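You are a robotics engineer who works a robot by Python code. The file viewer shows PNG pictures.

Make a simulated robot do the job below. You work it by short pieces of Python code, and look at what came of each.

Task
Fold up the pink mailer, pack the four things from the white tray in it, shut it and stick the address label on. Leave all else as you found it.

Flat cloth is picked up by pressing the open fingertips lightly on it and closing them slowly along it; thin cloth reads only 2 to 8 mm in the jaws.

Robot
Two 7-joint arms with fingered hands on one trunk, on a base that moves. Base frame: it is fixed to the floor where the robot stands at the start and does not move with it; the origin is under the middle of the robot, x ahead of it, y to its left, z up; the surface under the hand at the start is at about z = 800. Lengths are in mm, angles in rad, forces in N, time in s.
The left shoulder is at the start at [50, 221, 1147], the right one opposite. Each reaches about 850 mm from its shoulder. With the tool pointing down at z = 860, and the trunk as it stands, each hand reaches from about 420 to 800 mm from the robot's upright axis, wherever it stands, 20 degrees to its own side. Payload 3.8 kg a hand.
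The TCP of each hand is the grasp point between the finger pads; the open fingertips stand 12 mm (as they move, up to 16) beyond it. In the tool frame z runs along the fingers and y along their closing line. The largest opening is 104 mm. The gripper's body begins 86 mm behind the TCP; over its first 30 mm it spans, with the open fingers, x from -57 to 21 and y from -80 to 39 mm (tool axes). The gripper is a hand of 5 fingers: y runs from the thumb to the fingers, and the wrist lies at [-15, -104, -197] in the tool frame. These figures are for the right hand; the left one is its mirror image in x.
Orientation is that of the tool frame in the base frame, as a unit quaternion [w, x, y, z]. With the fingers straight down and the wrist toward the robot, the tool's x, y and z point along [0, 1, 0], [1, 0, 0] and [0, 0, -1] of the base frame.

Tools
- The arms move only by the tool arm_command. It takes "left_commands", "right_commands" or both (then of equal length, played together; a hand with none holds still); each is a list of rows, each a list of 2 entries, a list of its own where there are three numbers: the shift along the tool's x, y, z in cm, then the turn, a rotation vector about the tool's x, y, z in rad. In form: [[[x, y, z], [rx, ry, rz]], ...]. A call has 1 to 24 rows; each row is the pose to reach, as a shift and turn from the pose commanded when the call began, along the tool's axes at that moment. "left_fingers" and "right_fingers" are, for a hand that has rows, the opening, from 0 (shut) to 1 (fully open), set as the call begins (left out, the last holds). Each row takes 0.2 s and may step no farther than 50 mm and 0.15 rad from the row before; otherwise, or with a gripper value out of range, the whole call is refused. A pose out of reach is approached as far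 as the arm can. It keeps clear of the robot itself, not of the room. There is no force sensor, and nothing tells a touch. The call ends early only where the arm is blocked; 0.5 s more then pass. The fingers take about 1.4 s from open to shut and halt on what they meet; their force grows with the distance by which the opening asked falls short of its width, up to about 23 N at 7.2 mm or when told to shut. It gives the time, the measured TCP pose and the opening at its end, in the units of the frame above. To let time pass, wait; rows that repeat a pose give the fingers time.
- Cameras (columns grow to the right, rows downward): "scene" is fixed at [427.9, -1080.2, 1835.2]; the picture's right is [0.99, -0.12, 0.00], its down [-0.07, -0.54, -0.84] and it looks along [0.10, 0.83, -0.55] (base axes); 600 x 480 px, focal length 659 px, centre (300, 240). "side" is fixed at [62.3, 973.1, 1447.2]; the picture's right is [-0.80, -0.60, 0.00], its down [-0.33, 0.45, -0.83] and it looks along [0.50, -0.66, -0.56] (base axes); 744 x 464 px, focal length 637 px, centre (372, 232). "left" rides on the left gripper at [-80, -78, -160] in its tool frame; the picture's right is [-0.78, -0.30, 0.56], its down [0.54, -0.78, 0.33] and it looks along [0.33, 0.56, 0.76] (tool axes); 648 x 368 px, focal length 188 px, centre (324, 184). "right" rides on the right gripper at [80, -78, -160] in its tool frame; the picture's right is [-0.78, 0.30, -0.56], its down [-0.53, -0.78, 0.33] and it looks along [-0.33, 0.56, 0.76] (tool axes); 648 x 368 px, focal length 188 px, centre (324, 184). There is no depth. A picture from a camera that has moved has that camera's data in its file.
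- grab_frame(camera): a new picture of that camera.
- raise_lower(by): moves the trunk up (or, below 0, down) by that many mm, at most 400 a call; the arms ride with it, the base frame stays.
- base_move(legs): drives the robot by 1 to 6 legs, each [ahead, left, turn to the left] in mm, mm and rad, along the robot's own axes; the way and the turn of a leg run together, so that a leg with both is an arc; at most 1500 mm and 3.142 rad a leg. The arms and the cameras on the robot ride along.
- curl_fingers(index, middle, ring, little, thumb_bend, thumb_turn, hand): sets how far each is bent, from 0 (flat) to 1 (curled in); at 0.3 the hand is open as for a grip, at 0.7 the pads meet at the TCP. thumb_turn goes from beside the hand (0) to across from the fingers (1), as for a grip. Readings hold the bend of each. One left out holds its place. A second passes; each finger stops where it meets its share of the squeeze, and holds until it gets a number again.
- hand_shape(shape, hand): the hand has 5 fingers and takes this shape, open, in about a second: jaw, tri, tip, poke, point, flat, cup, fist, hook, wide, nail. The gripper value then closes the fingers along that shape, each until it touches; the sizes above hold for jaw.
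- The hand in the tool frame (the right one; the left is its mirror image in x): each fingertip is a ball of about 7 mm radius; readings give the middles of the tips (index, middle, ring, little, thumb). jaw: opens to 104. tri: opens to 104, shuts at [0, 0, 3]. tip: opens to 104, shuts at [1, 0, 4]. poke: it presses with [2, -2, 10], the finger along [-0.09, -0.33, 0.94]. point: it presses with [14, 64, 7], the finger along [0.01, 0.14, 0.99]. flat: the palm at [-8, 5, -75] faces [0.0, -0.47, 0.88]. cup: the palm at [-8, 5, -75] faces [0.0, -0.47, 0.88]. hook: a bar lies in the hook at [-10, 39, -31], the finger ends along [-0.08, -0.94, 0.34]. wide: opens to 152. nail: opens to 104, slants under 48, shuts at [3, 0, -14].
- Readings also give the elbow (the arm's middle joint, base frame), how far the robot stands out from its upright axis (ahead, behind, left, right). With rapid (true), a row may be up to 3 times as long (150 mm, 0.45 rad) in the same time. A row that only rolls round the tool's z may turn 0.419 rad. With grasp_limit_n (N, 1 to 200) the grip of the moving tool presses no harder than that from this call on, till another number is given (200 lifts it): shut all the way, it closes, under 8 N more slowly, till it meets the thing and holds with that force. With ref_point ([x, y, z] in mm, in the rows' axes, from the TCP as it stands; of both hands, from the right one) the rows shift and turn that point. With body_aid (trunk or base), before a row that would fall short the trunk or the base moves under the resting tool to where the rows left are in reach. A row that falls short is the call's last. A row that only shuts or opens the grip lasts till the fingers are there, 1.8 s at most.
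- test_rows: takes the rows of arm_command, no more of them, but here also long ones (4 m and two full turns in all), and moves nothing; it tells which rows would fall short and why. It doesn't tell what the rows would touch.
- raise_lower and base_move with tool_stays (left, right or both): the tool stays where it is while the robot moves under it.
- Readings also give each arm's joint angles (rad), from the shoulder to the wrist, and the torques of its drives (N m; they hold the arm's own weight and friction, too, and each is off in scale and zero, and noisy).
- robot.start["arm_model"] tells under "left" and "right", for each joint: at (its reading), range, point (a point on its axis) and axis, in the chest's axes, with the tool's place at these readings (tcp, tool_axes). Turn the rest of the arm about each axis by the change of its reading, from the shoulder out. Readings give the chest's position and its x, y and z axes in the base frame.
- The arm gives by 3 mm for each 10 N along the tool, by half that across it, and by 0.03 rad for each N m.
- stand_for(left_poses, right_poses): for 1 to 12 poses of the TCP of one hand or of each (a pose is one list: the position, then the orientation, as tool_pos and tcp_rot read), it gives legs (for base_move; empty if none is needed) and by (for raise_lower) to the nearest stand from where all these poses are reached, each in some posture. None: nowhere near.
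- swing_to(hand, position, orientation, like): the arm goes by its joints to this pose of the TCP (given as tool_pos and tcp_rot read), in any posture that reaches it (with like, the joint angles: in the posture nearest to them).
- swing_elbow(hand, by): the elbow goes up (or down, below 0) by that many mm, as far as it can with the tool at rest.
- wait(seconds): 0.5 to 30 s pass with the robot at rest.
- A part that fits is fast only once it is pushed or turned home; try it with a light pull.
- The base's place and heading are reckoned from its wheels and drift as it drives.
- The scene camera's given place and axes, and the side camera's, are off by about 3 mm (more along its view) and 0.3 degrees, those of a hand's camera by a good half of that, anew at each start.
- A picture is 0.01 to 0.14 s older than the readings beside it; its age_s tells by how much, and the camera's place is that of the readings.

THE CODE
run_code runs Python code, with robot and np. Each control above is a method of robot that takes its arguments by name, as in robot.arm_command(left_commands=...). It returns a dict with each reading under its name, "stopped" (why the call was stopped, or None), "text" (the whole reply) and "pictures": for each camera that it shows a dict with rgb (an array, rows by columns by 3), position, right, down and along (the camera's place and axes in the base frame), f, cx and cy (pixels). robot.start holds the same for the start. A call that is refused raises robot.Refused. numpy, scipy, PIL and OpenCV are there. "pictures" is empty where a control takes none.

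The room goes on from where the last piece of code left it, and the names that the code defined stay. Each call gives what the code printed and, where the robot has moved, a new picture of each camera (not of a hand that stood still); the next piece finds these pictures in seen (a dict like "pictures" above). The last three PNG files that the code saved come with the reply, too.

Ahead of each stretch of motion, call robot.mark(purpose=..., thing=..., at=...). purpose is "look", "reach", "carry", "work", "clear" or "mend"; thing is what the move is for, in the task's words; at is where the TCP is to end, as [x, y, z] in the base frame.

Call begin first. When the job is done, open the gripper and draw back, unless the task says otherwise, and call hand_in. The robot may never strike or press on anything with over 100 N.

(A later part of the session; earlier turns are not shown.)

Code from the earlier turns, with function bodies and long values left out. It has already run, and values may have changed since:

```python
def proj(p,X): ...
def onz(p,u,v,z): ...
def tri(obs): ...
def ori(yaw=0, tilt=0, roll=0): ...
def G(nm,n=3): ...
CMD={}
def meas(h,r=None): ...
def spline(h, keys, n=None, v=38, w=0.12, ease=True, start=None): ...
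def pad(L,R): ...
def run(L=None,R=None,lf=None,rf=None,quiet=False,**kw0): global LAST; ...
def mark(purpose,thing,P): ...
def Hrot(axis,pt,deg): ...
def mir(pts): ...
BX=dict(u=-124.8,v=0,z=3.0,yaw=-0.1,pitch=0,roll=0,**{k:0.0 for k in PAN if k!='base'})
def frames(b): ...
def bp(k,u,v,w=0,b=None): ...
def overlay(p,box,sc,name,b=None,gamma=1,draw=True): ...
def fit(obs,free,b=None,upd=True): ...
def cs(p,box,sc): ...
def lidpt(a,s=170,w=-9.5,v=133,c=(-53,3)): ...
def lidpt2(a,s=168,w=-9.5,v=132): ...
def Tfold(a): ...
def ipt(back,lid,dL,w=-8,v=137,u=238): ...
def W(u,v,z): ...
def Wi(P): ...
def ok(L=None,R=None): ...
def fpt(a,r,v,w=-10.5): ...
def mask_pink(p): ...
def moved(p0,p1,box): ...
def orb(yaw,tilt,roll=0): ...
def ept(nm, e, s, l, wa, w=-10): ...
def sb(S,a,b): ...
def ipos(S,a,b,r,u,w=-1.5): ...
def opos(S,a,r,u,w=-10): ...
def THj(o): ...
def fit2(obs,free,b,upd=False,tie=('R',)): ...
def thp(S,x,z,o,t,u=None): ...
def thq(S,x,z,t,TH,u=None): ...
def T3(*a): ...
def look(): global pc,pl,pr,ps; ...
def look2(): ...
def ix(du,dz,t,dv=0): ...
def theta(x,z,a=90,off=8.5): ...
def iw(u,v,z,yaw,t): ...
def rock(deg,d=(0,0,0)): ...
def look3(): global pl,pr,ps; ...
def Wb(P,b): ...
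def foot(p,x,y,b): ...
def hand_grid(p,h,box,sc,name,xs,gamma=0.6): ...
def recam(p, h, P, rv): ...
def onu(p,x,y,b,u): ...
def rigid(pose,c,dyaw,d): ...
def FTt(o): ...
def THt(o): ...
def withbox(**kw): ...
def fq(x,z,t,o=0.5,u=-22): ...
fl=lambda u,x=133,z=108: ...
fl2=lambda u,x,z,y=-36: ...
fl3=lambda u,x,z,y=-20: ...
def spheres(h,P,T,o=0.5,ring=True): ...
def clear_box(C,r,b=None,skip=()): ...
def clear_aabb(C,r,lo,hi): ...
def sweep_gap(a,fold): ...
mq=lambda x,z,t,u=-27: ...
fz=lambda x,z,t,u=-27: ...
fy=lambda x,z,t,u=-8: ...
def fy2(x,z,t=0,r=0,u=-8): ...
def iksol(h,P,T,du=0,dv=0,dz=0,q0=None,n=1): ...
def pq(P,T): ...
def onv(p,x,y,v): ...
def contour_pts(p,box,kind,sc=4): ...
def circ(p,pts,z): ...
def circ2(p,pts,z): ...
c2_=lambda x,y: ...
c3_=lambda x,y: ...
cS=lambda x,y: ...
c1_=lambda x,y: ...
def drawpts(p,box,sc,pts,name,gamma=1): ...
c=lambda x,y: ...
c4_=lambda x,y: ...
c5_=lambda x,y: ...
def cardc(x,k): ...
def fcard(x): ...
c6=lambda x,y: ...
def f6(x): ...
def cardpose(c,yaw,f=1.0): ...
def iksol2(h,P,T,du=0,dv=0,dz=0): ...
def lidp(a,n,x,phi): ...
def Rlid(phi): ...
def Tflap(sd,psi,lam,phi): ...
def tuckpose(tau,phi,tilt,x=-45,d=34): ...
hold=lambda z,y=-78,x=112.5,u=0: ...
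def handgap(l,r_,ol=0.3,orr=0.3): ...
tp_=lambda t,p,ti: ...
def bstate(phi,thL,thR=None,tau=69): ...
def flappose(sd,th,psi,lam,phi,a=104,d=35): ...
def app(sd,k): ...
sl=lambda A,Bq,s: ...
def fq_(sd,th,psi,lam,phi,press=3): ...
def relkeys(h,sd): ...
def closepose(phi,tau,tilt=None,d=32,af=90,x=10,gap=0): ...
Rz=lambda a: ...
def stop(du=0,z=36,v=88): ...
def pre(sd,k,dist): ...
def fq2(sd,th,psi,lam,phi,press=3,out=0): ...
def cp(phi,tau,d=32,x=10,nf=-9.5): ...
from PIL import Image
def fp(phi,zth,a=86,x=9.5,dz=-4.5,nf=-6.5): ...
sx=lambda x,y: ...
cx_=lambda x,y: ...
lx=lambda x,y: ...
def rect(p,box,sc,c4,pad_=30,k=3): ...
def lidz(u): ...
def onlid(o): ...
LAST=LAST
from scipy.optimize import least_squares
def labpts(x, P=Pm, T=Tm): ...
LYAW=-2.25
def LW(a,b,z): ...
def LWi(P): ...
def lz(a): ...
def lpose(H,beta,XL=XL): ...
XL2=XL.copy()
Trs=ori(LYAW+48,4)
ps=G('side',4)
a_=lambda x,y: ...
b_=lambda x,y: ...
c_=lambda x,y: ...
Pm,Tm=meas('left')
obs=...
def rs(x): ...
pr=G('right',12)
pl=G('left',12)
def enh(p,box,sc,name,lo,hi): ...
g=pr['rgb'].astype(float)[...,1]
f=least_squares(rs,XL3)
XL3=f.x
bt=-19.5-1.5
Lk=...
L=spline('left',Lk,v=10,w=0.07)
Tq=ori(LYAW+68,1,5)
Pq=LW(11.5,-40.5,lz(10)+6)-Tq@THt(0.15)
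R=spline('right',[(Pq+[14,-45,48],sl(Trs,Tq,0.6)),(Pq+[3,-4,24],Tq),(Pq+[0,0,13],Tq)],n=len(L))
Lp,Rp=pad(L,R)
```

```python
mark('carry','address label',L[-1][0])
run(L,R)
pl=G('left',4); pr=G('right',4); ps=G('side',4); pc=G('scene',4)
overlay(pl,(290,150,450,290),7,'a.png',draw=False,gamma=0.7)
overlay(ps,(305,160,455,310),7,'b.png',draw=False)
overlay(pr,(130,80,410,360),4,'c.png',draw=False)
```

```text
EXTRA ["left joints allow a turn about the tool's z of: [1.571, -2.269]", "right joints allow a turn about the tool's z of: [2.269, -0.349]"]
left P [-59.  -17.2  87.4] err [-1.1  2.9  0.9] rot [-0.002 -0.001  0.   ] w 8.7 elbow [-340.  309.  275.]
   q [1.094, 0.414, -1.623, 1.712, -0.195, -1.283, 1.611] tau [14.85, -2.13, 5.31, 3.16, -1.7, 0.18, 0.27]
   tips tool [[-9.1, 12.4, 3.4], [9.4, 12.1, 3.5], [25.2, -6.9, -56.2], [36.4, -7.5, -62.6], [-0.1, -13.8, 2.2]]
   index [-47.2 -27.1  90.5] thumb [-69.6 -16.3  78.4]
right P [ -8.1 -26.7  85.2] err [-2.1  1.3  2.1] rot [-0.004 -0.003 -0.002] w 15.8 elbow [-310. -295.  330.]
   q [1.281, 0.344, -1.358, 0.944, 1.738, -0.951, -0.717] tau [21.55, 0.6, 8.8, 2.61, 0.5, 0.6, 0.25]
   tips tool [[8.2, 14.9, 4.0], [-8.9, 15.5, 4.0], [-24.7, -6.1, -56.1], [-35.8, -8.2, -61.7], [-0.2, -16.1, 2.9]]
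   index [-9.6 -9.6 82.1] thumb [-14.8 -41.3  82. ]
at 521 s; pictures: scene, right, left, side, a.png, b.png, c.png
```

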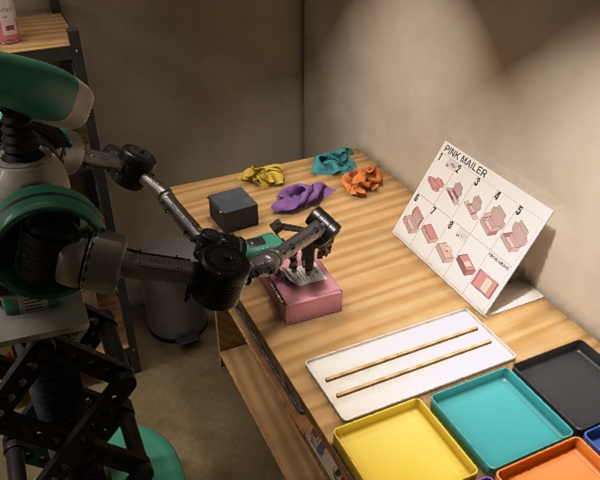

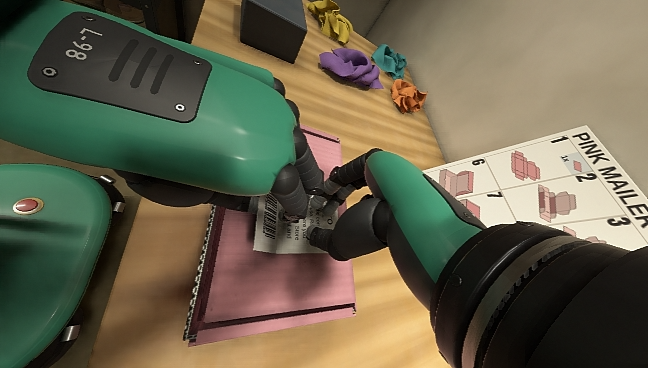

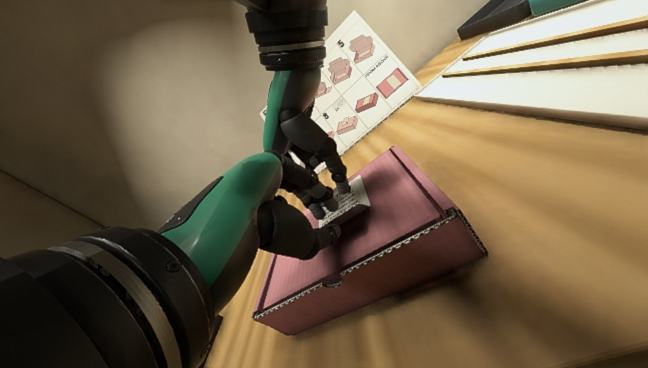

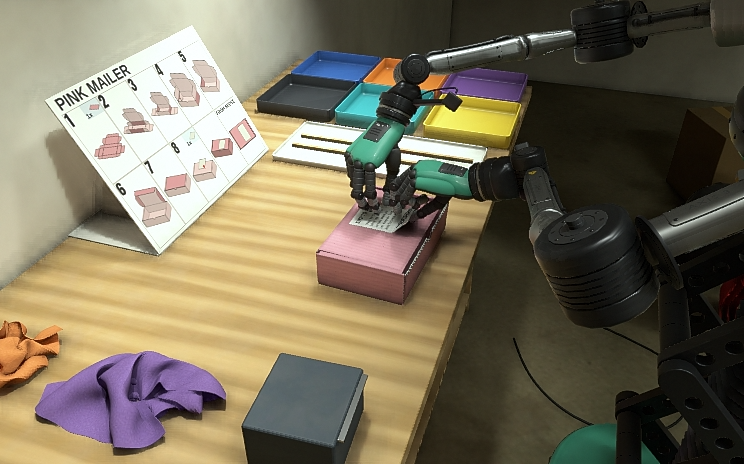

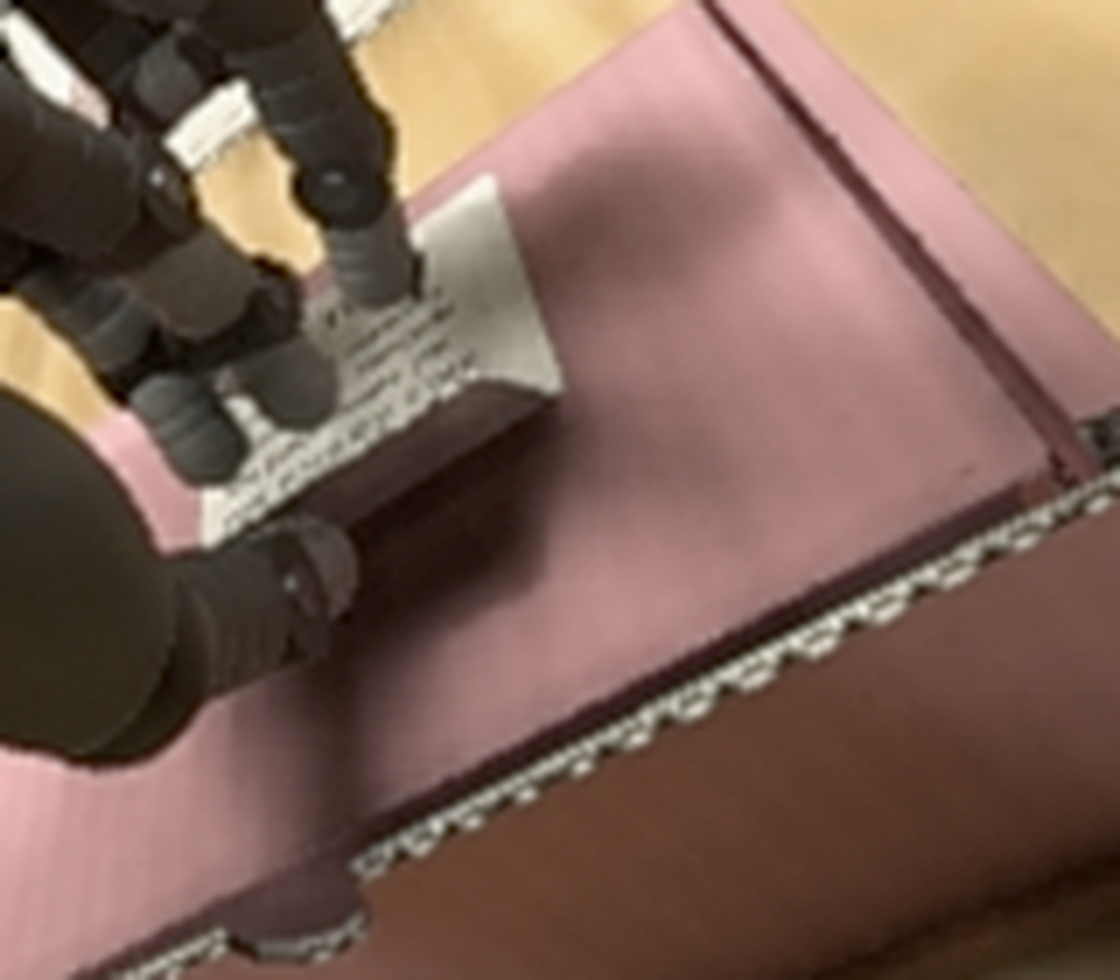

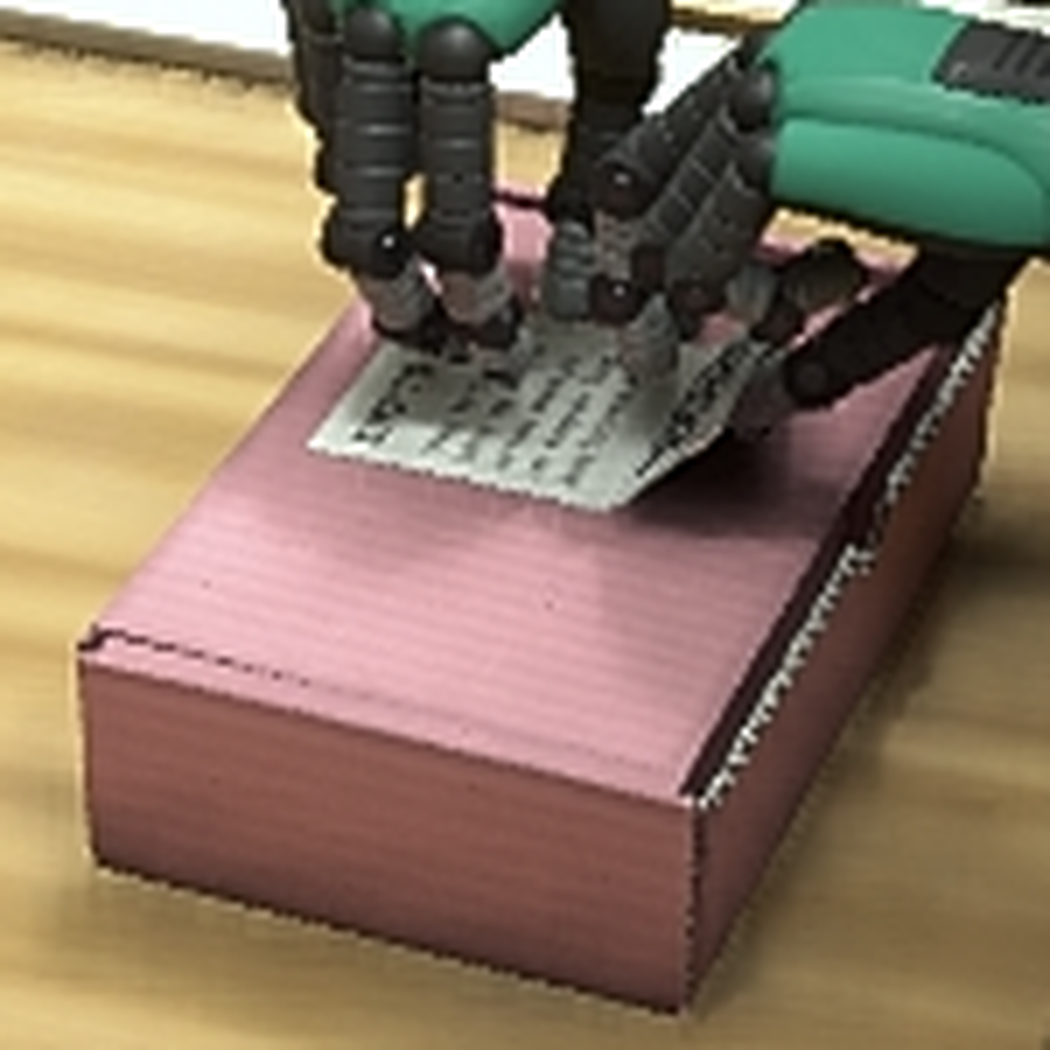

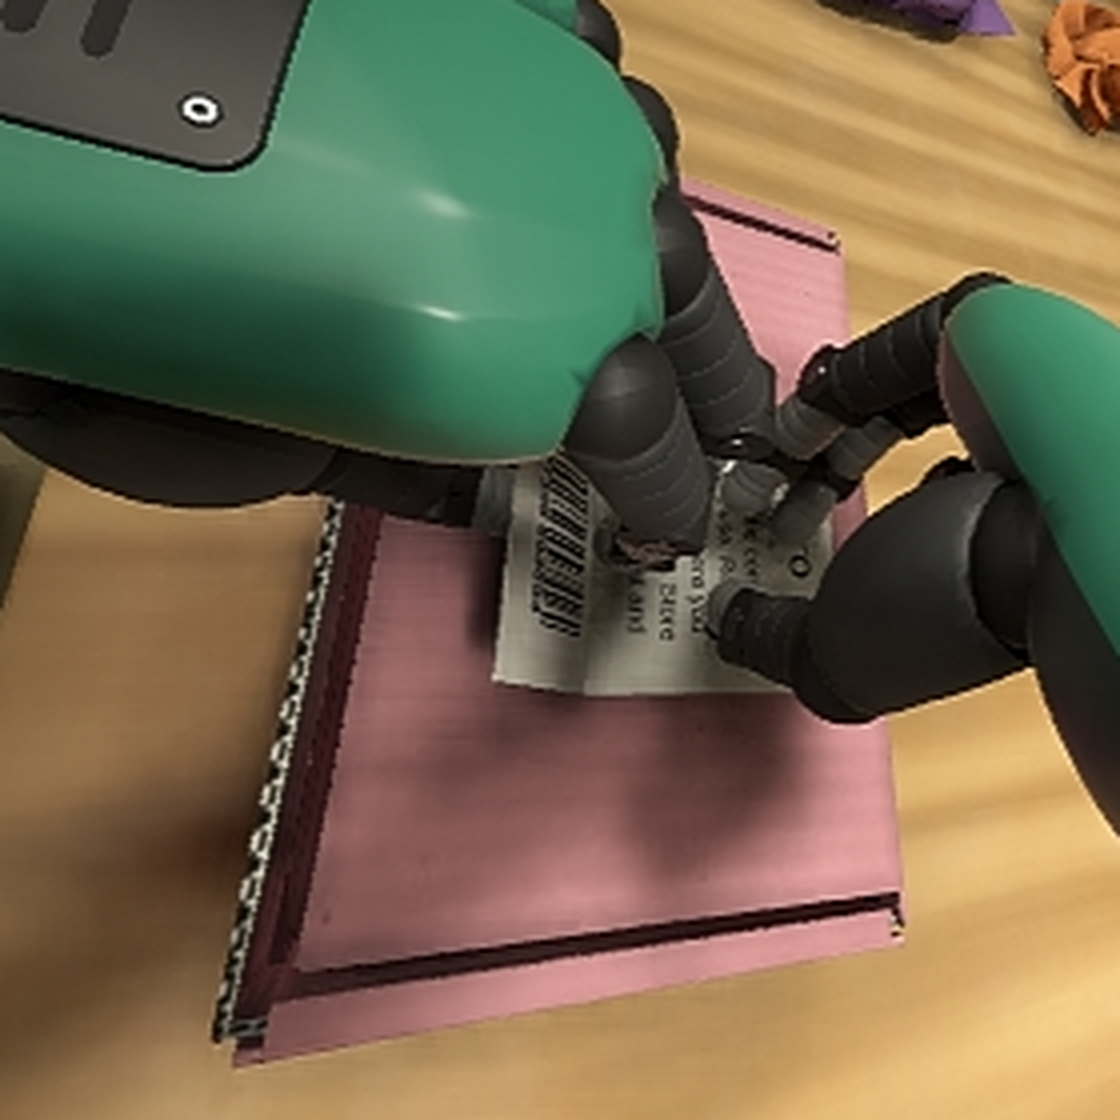

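```python
a_=lambda x,y:(pl,290+x/7,150+y/7); b_=lambda x,y:(ps,305+x/7,160+y/7); c_=lambda x,y:(pr,130+x/4,80+y/4)
def onl(o):
    z=60
    for i in range(4): X=LWi(onz(*o,z)); z=lz(X[0])
    return np.round(X,1)
for k,o in dict(farL=b_(305,445),h1L=b_(608,511),farR=a_(493,174),h1Ra=a_(562,392),h1Rc=c_(585,695),edgeR=c_(790,691),lidBR=c_(898,891),lidFR=c_(298,970),lidBL=c_(838,253),lidFRa=a_(1047,462)).items(): print(k,onl(o))
print('h1R',LWi(tri([a_(562,392),c_(585,695)])[0]),'nearR',LWi(tri([a_(487,380),c_(492,682)])[0]))
```

```text
farL [57.7 19.5 63.1]
h1L [-18.4  15.5  60.3]
farR [ 52.8 -55.9  62.9]
h1Ra [-17.9 -54.8  60.4]
h1Rc [-19.  -56.5  60.3]
edgeR [ 37.7 -55.6  62.4]
lidBR [  67.4 -105.6   63.4]
lidFR [ -69.5 -104.7   58.5]
lidBL [ 68.1 103.1  63.5]
lidFRa [ -72.1 -103.1   58.4]
h1R [-19.56392345 -55.99433575  61.66631102] nearR [-45.97576193 -56.54773903  88.14765193]
at 521 s; pictures: none, as the robot has not moved
```

```python
R=spline('right',[(Pq+[1,0,2],Tq),(Pq+[1,0,-8],Tq)],v=5)
P0,T0=CMD['left']; PL0=P0.copy()
nrm=Rz(LYAW)@np.array([-0.72,0,-0.69])
L=[(P0,T0)]*(len(R)+1)+[(P0+d*nrm,T0) for d in (1.5,3.3,5.1,7)]
mark('work','address label',R[-1][0])
tr=np.array(LAST['right_joint torques']); tl=np.array(LAST['left_joint torques'])
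run(L,R)
print(np.round(np.array(LAST['right_joint torques'])-tr,2),np.round(np.array(LAST['left_joint torques'])-tl,2))
def look3():
    global pl,pr,ps
    pl=G('left',4); pr=G('right',4); ps=G('side',4)
    overlay(pl,(290,150,450,290),7,'a.png',draw=False,gamma=0.7)
    overlay(ps,(305,160,455,310),7,'b.png',draw=False,gamma=0.8)
    overlay(pr,(130,80,410,360),4,'c.png',draw=False,gamma=0.8)
look3()
```

```text
EXTRA ["left joints allow a turn about the tool's z of: [1.571, -2.269]", "right joints allow a turn about the tool's z of: [2.269, -0.349]"]
left P [-65.3 -19.3  82.5] err [-2.3  0.7  0.8] rot [-0.003 -0.004  0.003] w 8.0 elbow [-342.  310.  273.]
   q [1.08, 0.412, -1.63, 1.716, -0.213, -1.288, 1.62] tau [14.43, -2.01, 5.12, 3.36, -1.8, 0.03, 0.24]
   tips tool [[-9.1, 12.4, 3.4], [9.4, 12.1, 3.5], [25.2, -6.9, -56.2], [36.4, -7.5, -62.6], [0.1, -13.4, 4.3]]
   index [-53.4 -29.2  85.7] thumb [-74.4 -18.3  71.9]
right P [ -6.3 -26.2  72.7] err [-1.2  1.8 10.6] rot [ 0.005 -0.009 -0.001] w 16.7 elbow [-309. -283.  324.]
   q [1.258, 0.316, -1.346, 0.895, 1.738, -0.935, -0.757] tau [11.68, 1.33, 2.02, 0.7, -0.59, 0.34, 0.01]
   tips tool [[8.2, 14.9, 4.0], [-8.9, 14.1, 3.6], [-24.7, -6.1, -56.1], [-35.8, -8.2, -61.7], [-0.2, -16.1, 2.9]]
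   index [-7.8 -9.1 69.8] thumb [-12.9 -40.8  69.4]
[-9.87  0.73 -6.78 -1.91 -1.09 -0.26 -0.24] [-0.42  0.12 -0.19  0.2  -0.1  -0.15 -0.03]
at 523 s; pictures: scene, right, left, side, a.png, b.png, c.png
```

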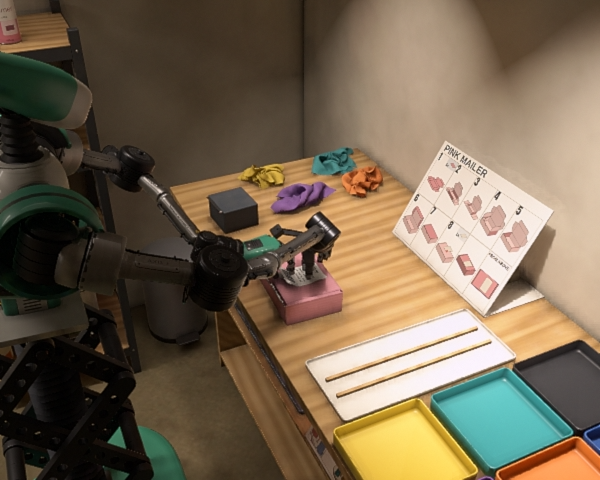

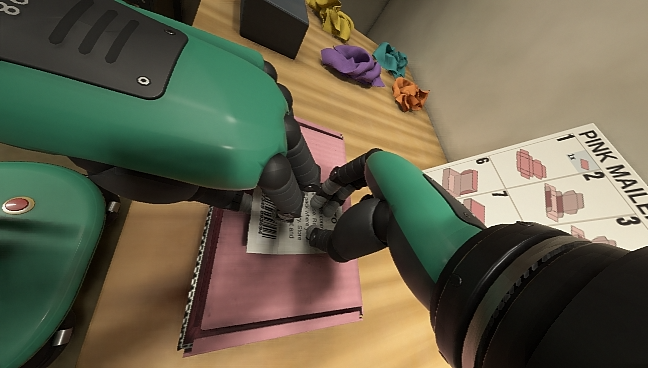

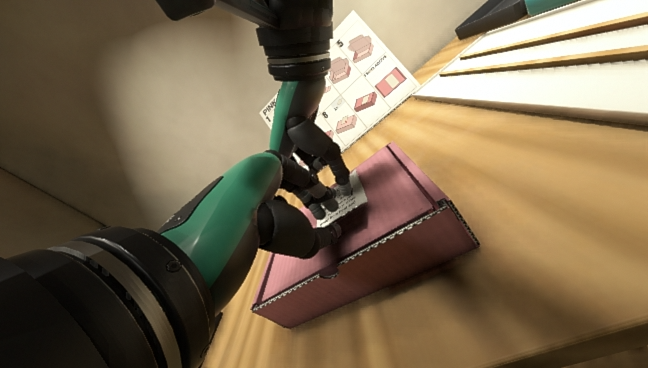

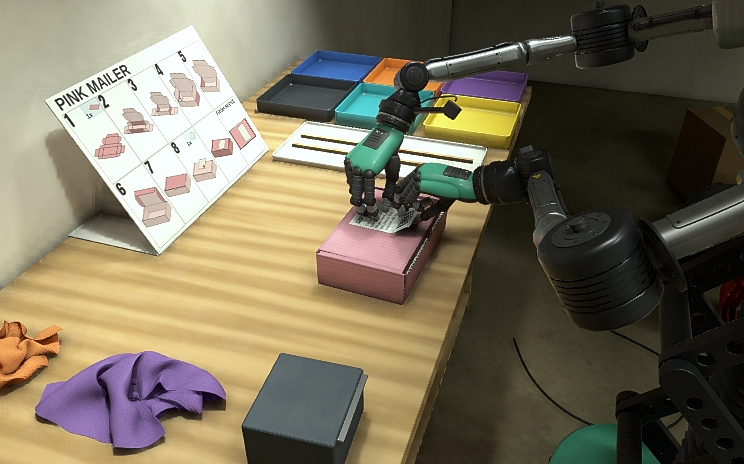

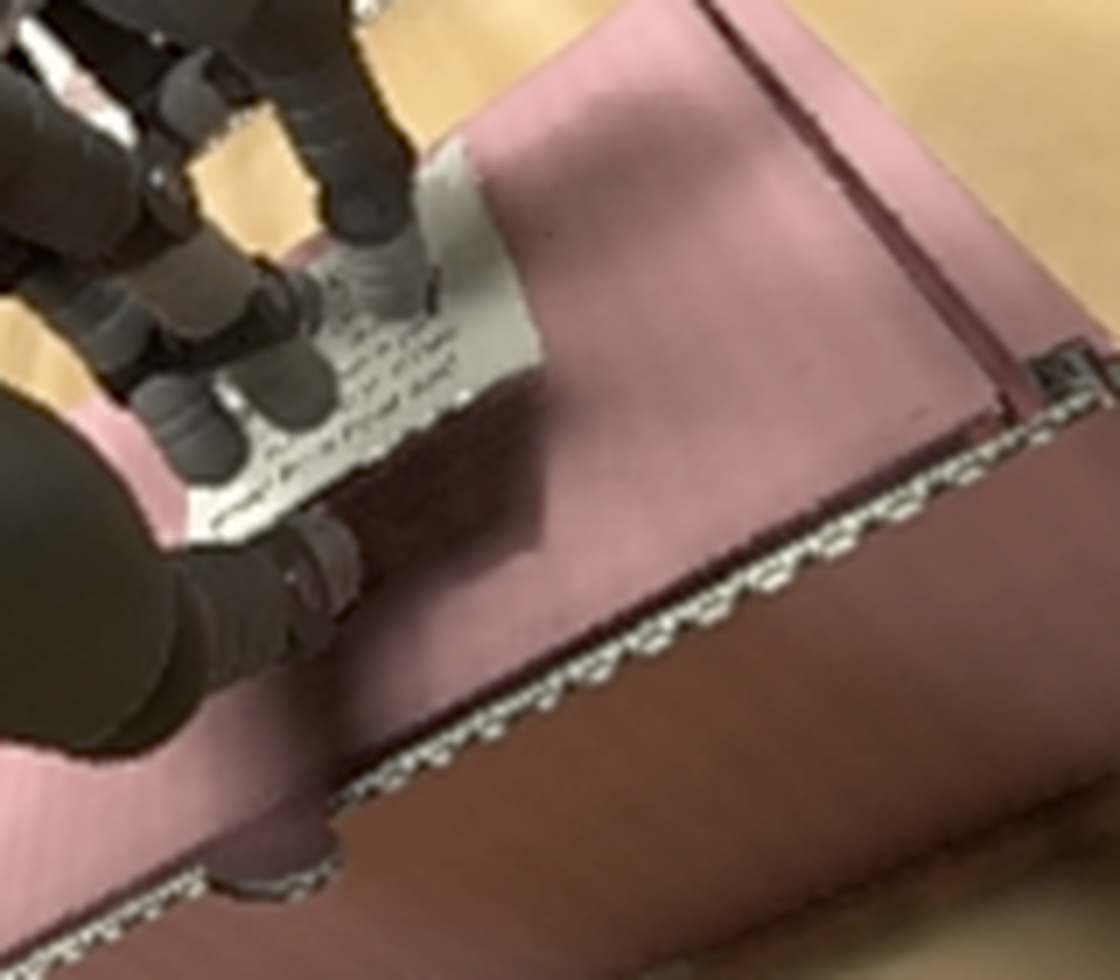

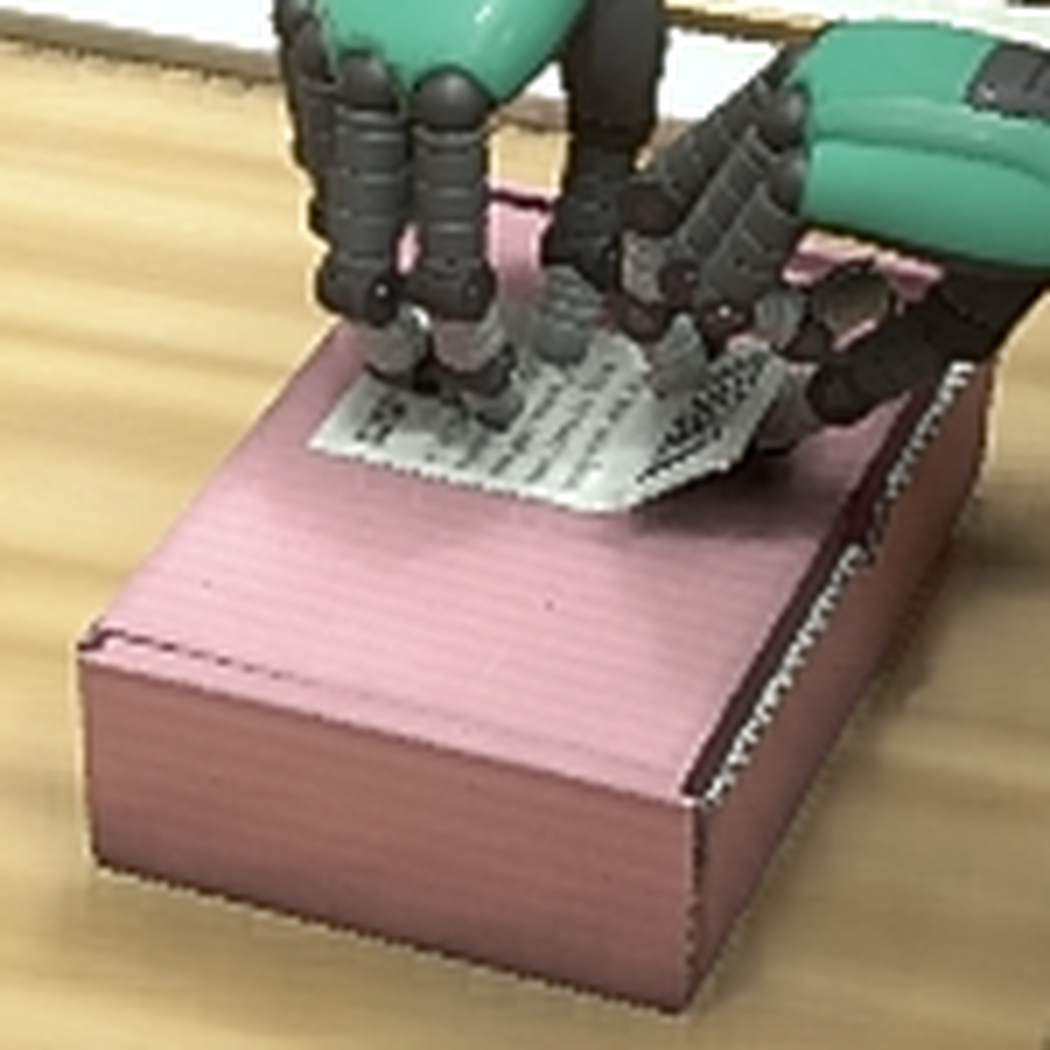

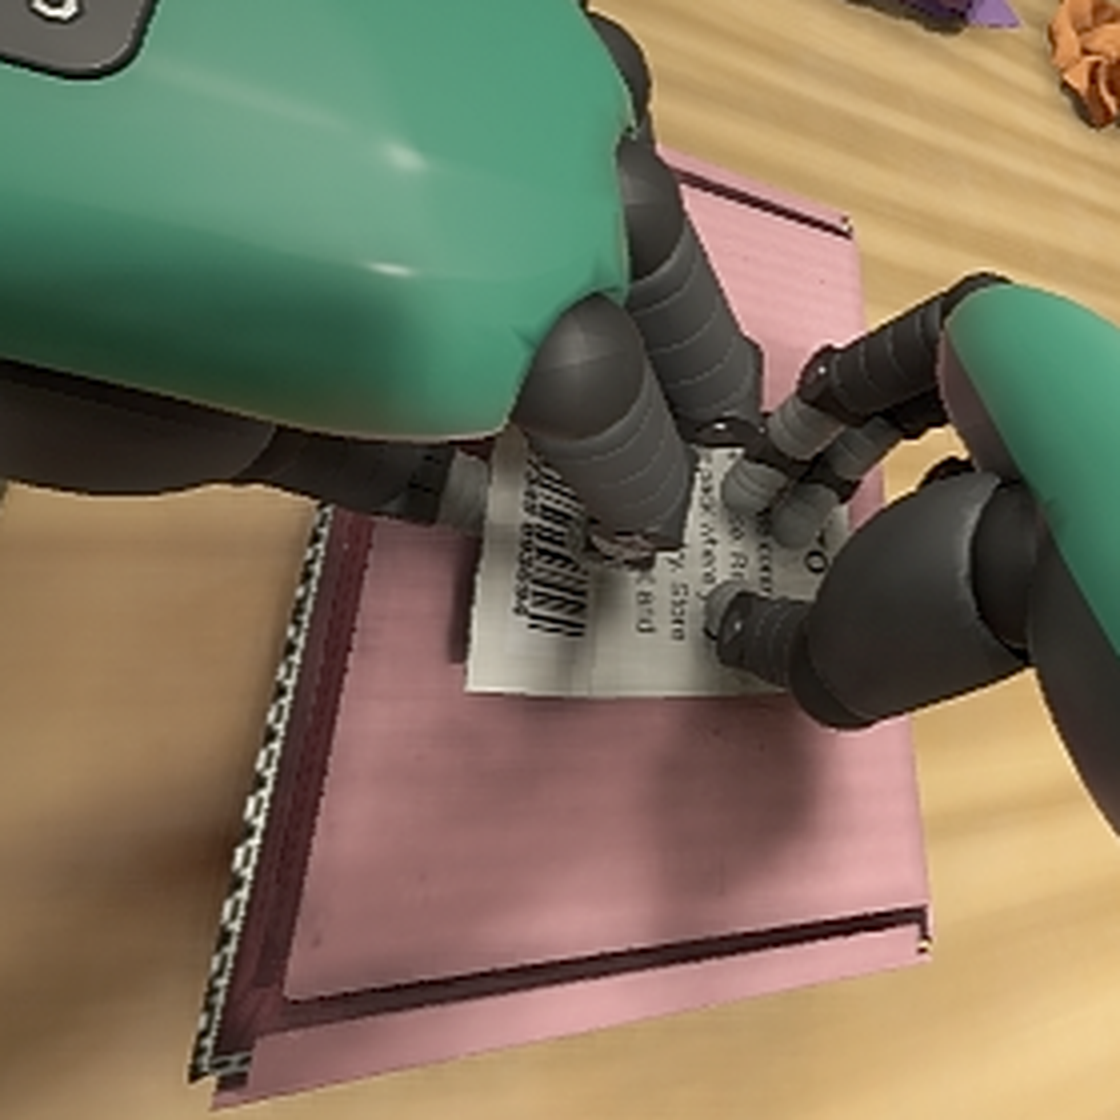

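```python
P0,T0=CMD['left']
bk=Rz(LYAW)@np.array([-1,0,-0.1])
L=[(P0+d*bk,T0) for d in (2,4,6,8)]
mark('clear','address label',L[-1][0])
tl=np.array(LAST['left_joint torques'])
run(L)
print(np.round(np.array(LAST['left_joint torques'])-tl,2))
look3()
```

```text
EXTRA ["left joints allow a turn about the tool's z of: [1.745, -2.269]"]
left P [-72.  -18.2  81.8] err [-1.   1.5  0.9] rot [-0.003 -0.004  0.003] w 8.0 elbow [-342.  309.  275.]
   q [1.072, 0.419, -1.632, 1.737, -0.223, -1.304, 1.621] tau [14.61, -1.85, 4.91, 3.62, -1.63, -0.01, 0.11]
   tips tool [[-9.1, 12.4, 3.4], [9.4, 12.1, 3.5], [25.2, -6.9, -56.2], [36.4, -7.5, -62.6], [0.1, -13.4, 4.3]]
   index [-60.2 -28.   85. ] thumb [-81.2 -17.1  71.2]
[ 0.18  0.16 -0.21  0.26  0.17 -0.04 -0.13]
at 525 s; pictures: scene, left, side, a.png, b.png, c.png
```

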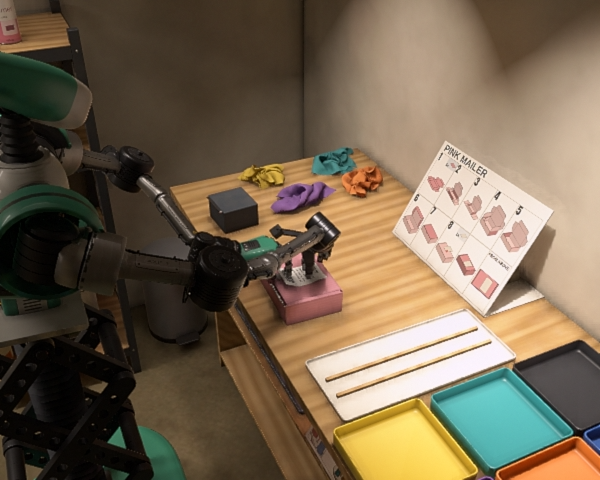

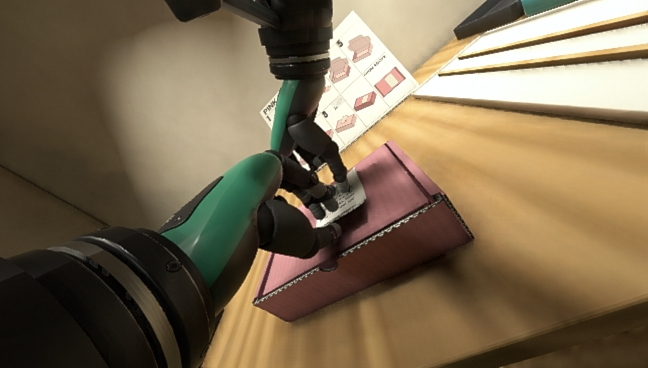

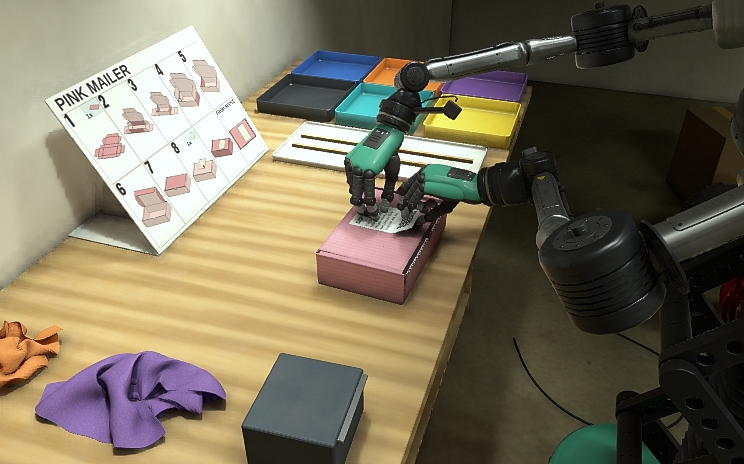

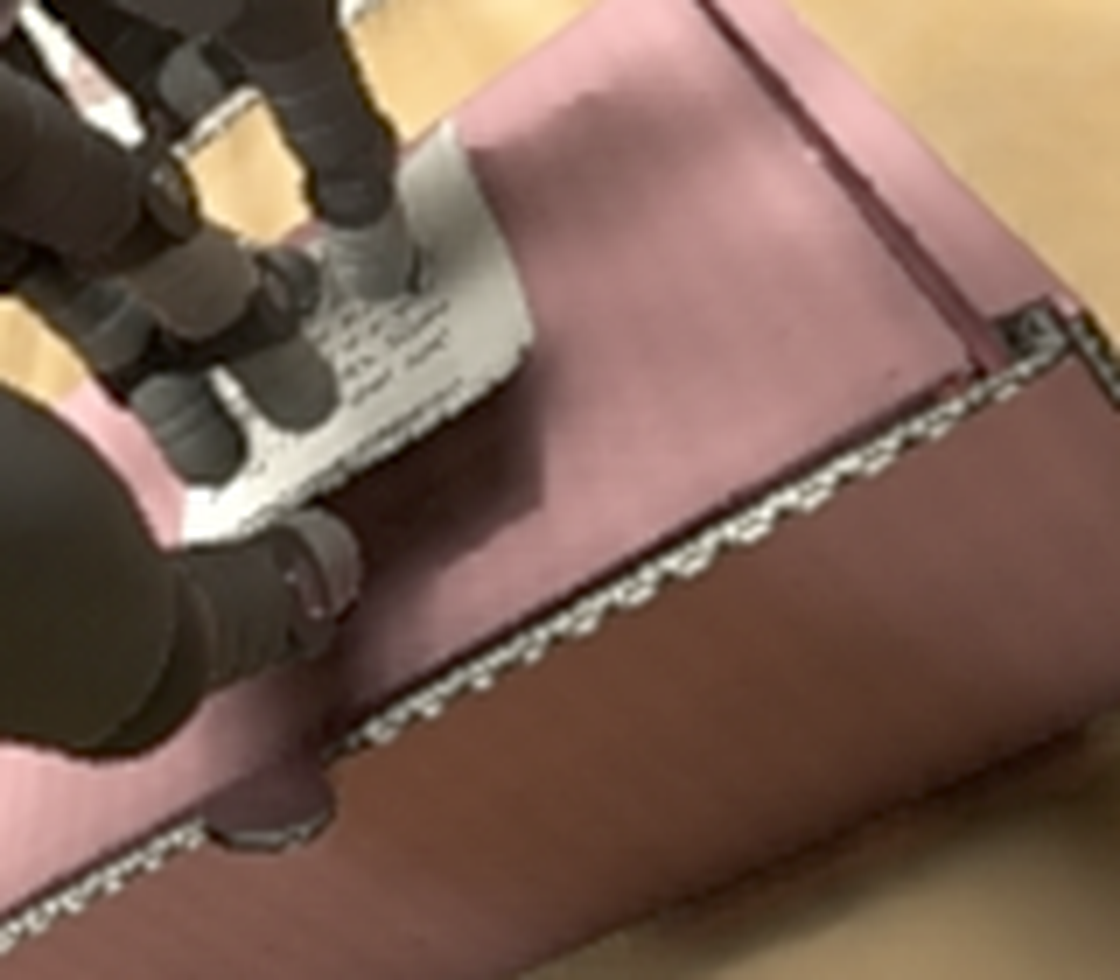

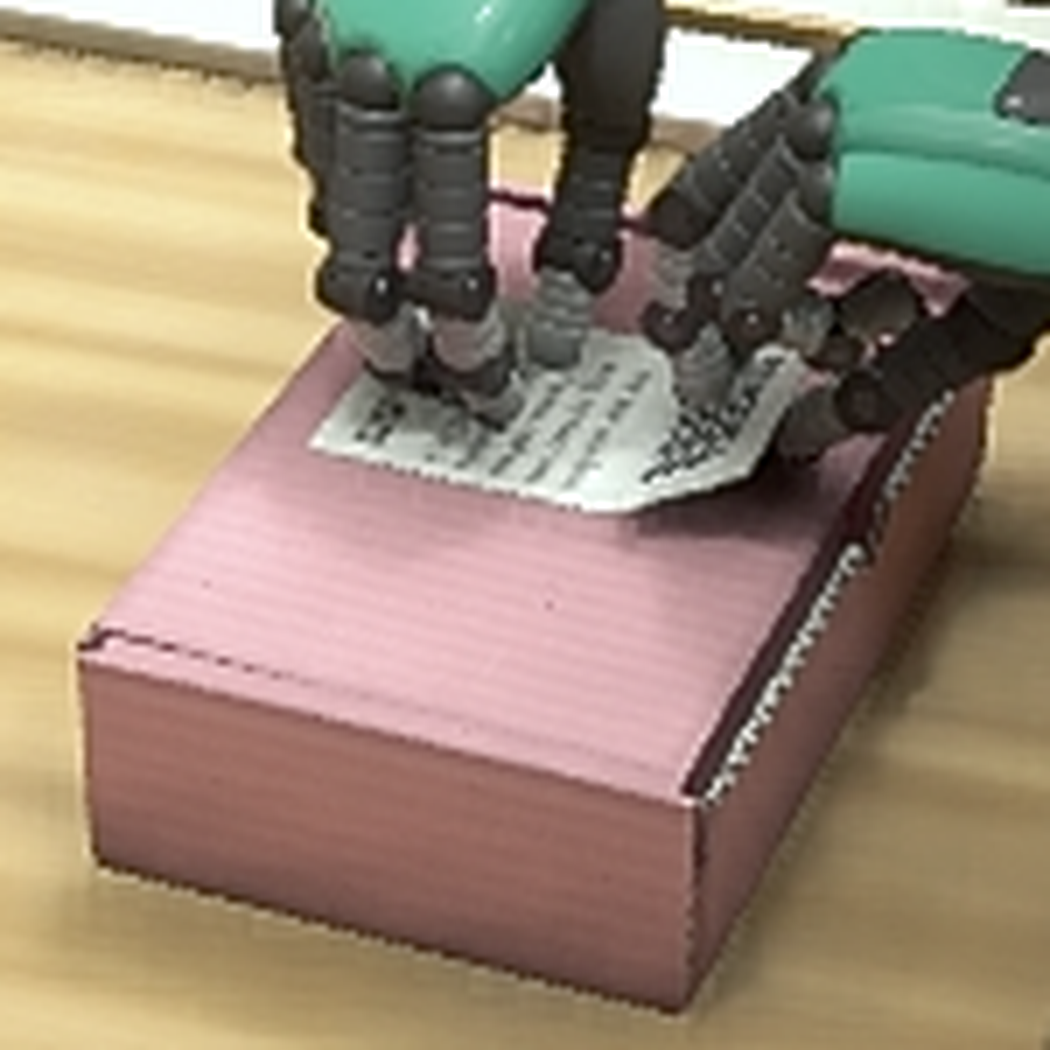

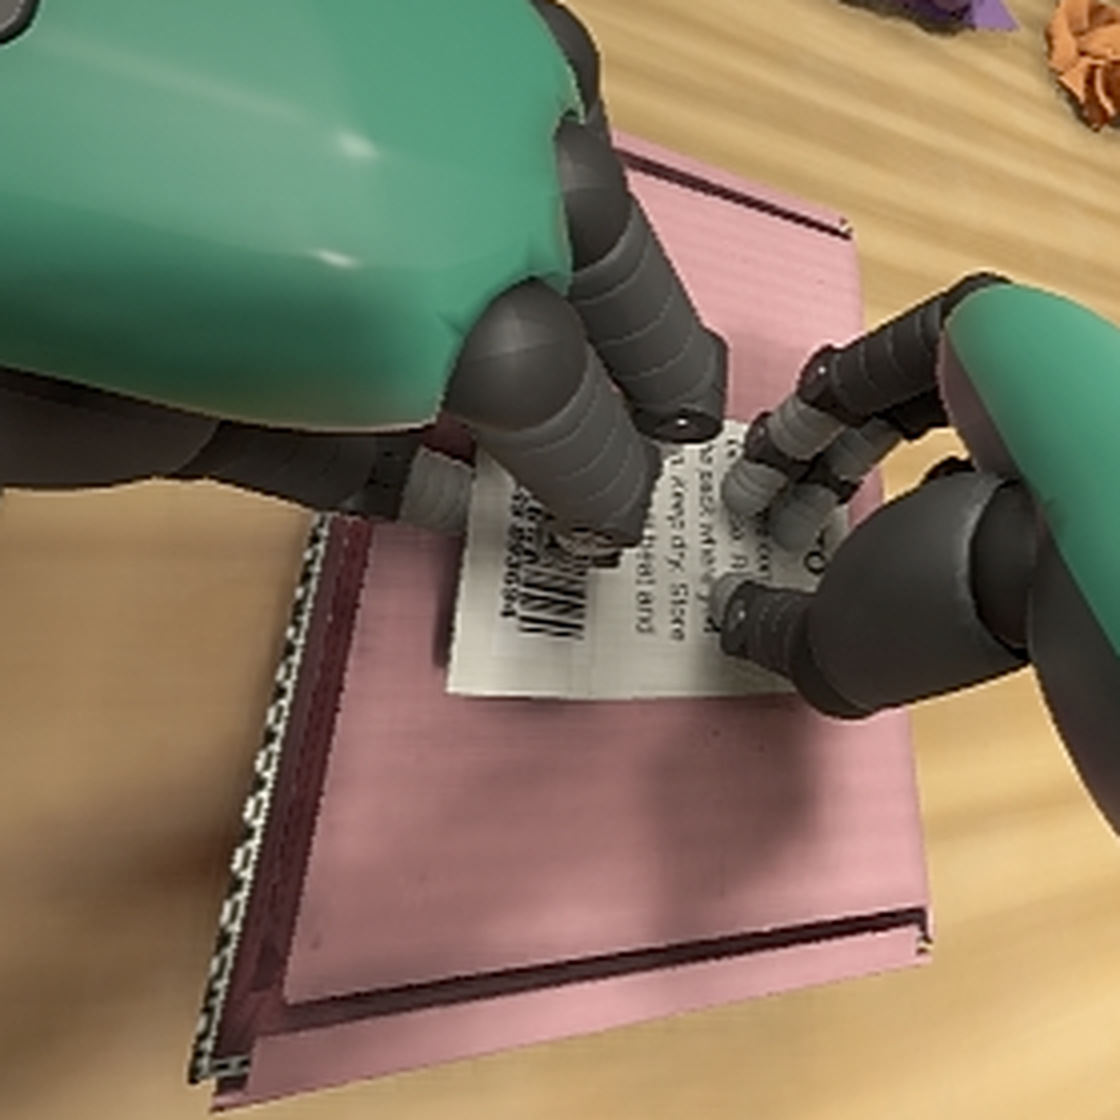

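```python
P0,T0=CMD['left']
Te=ori(-10,35)
L=[(P0+Rz(LYAW)@np.array([-d,0,0.08*d]),T0) for d in (3,8,15)]
L+=spline('left',[(P0+[-34,1,7],T0),(P0+[-65,30,35],sl(T0,Te,0.3)),(np.array([-170,170,185.]),Te)],v=30,w=0.1,start=L[-1])
print(len(L),ok(L),[round(float(clear_box(*spheres('left',P,T,0.12),BX)[0]),1) for P,T in L],[handgap(l,CMD['right'],0.1,0.15) for l in L])
mark('clear','address label',L[-1][0])
run(L)
pl=G('left',4); pr=G('right',4); ps=G('side',4)
overlay(pl,(340,90,580,270),5,'a.png',draw=False,gamma=0.9)
overlay(ps,(305,160,455,310),7,'b.png',draw=False,gamma=0.8)
overlay(pr,(130,80,410,360),4,'c.png',draw=False,gamma=0.8)
```

```text
13 True [3.0, 3.5, 3.2, 7.7, 32.0, 52.7, 68.5, 83.7, 97.8, 110.5, 122.0, 131.9, 137.9] [30, 33, 39, 44, 44, 58, 75, 96, 117, 142, 170, 194, 207]
EXTRA ["left joints allow a turn about the tool's z of: [0.698, -1.571]"]
left P [-170.3  172.5  185.3] err [-0.3  2.5  0.3] rot [ 0.     0.002 -0.001] w 8.0 elbow [-508.  500.  382.]
   q [1.131, 1.391, -1.627, 2.498, -0.293, -0.96, 1.658] tau [8.33, 1.87, 4.14, 2.83, -1.39, -0.07, 0.14]
   tips tool [[-9.1, 12.4, 3.4], [9.4, 12.1, 3.5], [25.2, -6.9, -56.2], [36.4, -7.5, -62.6], [0.1, -13.4, 4.3]]
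   index [-159.9  161.4  189.6] thumb [-178.6  174.1  174.1]
at 529 s; pictures: scene, left, side, a.png, b.png, c.png
```

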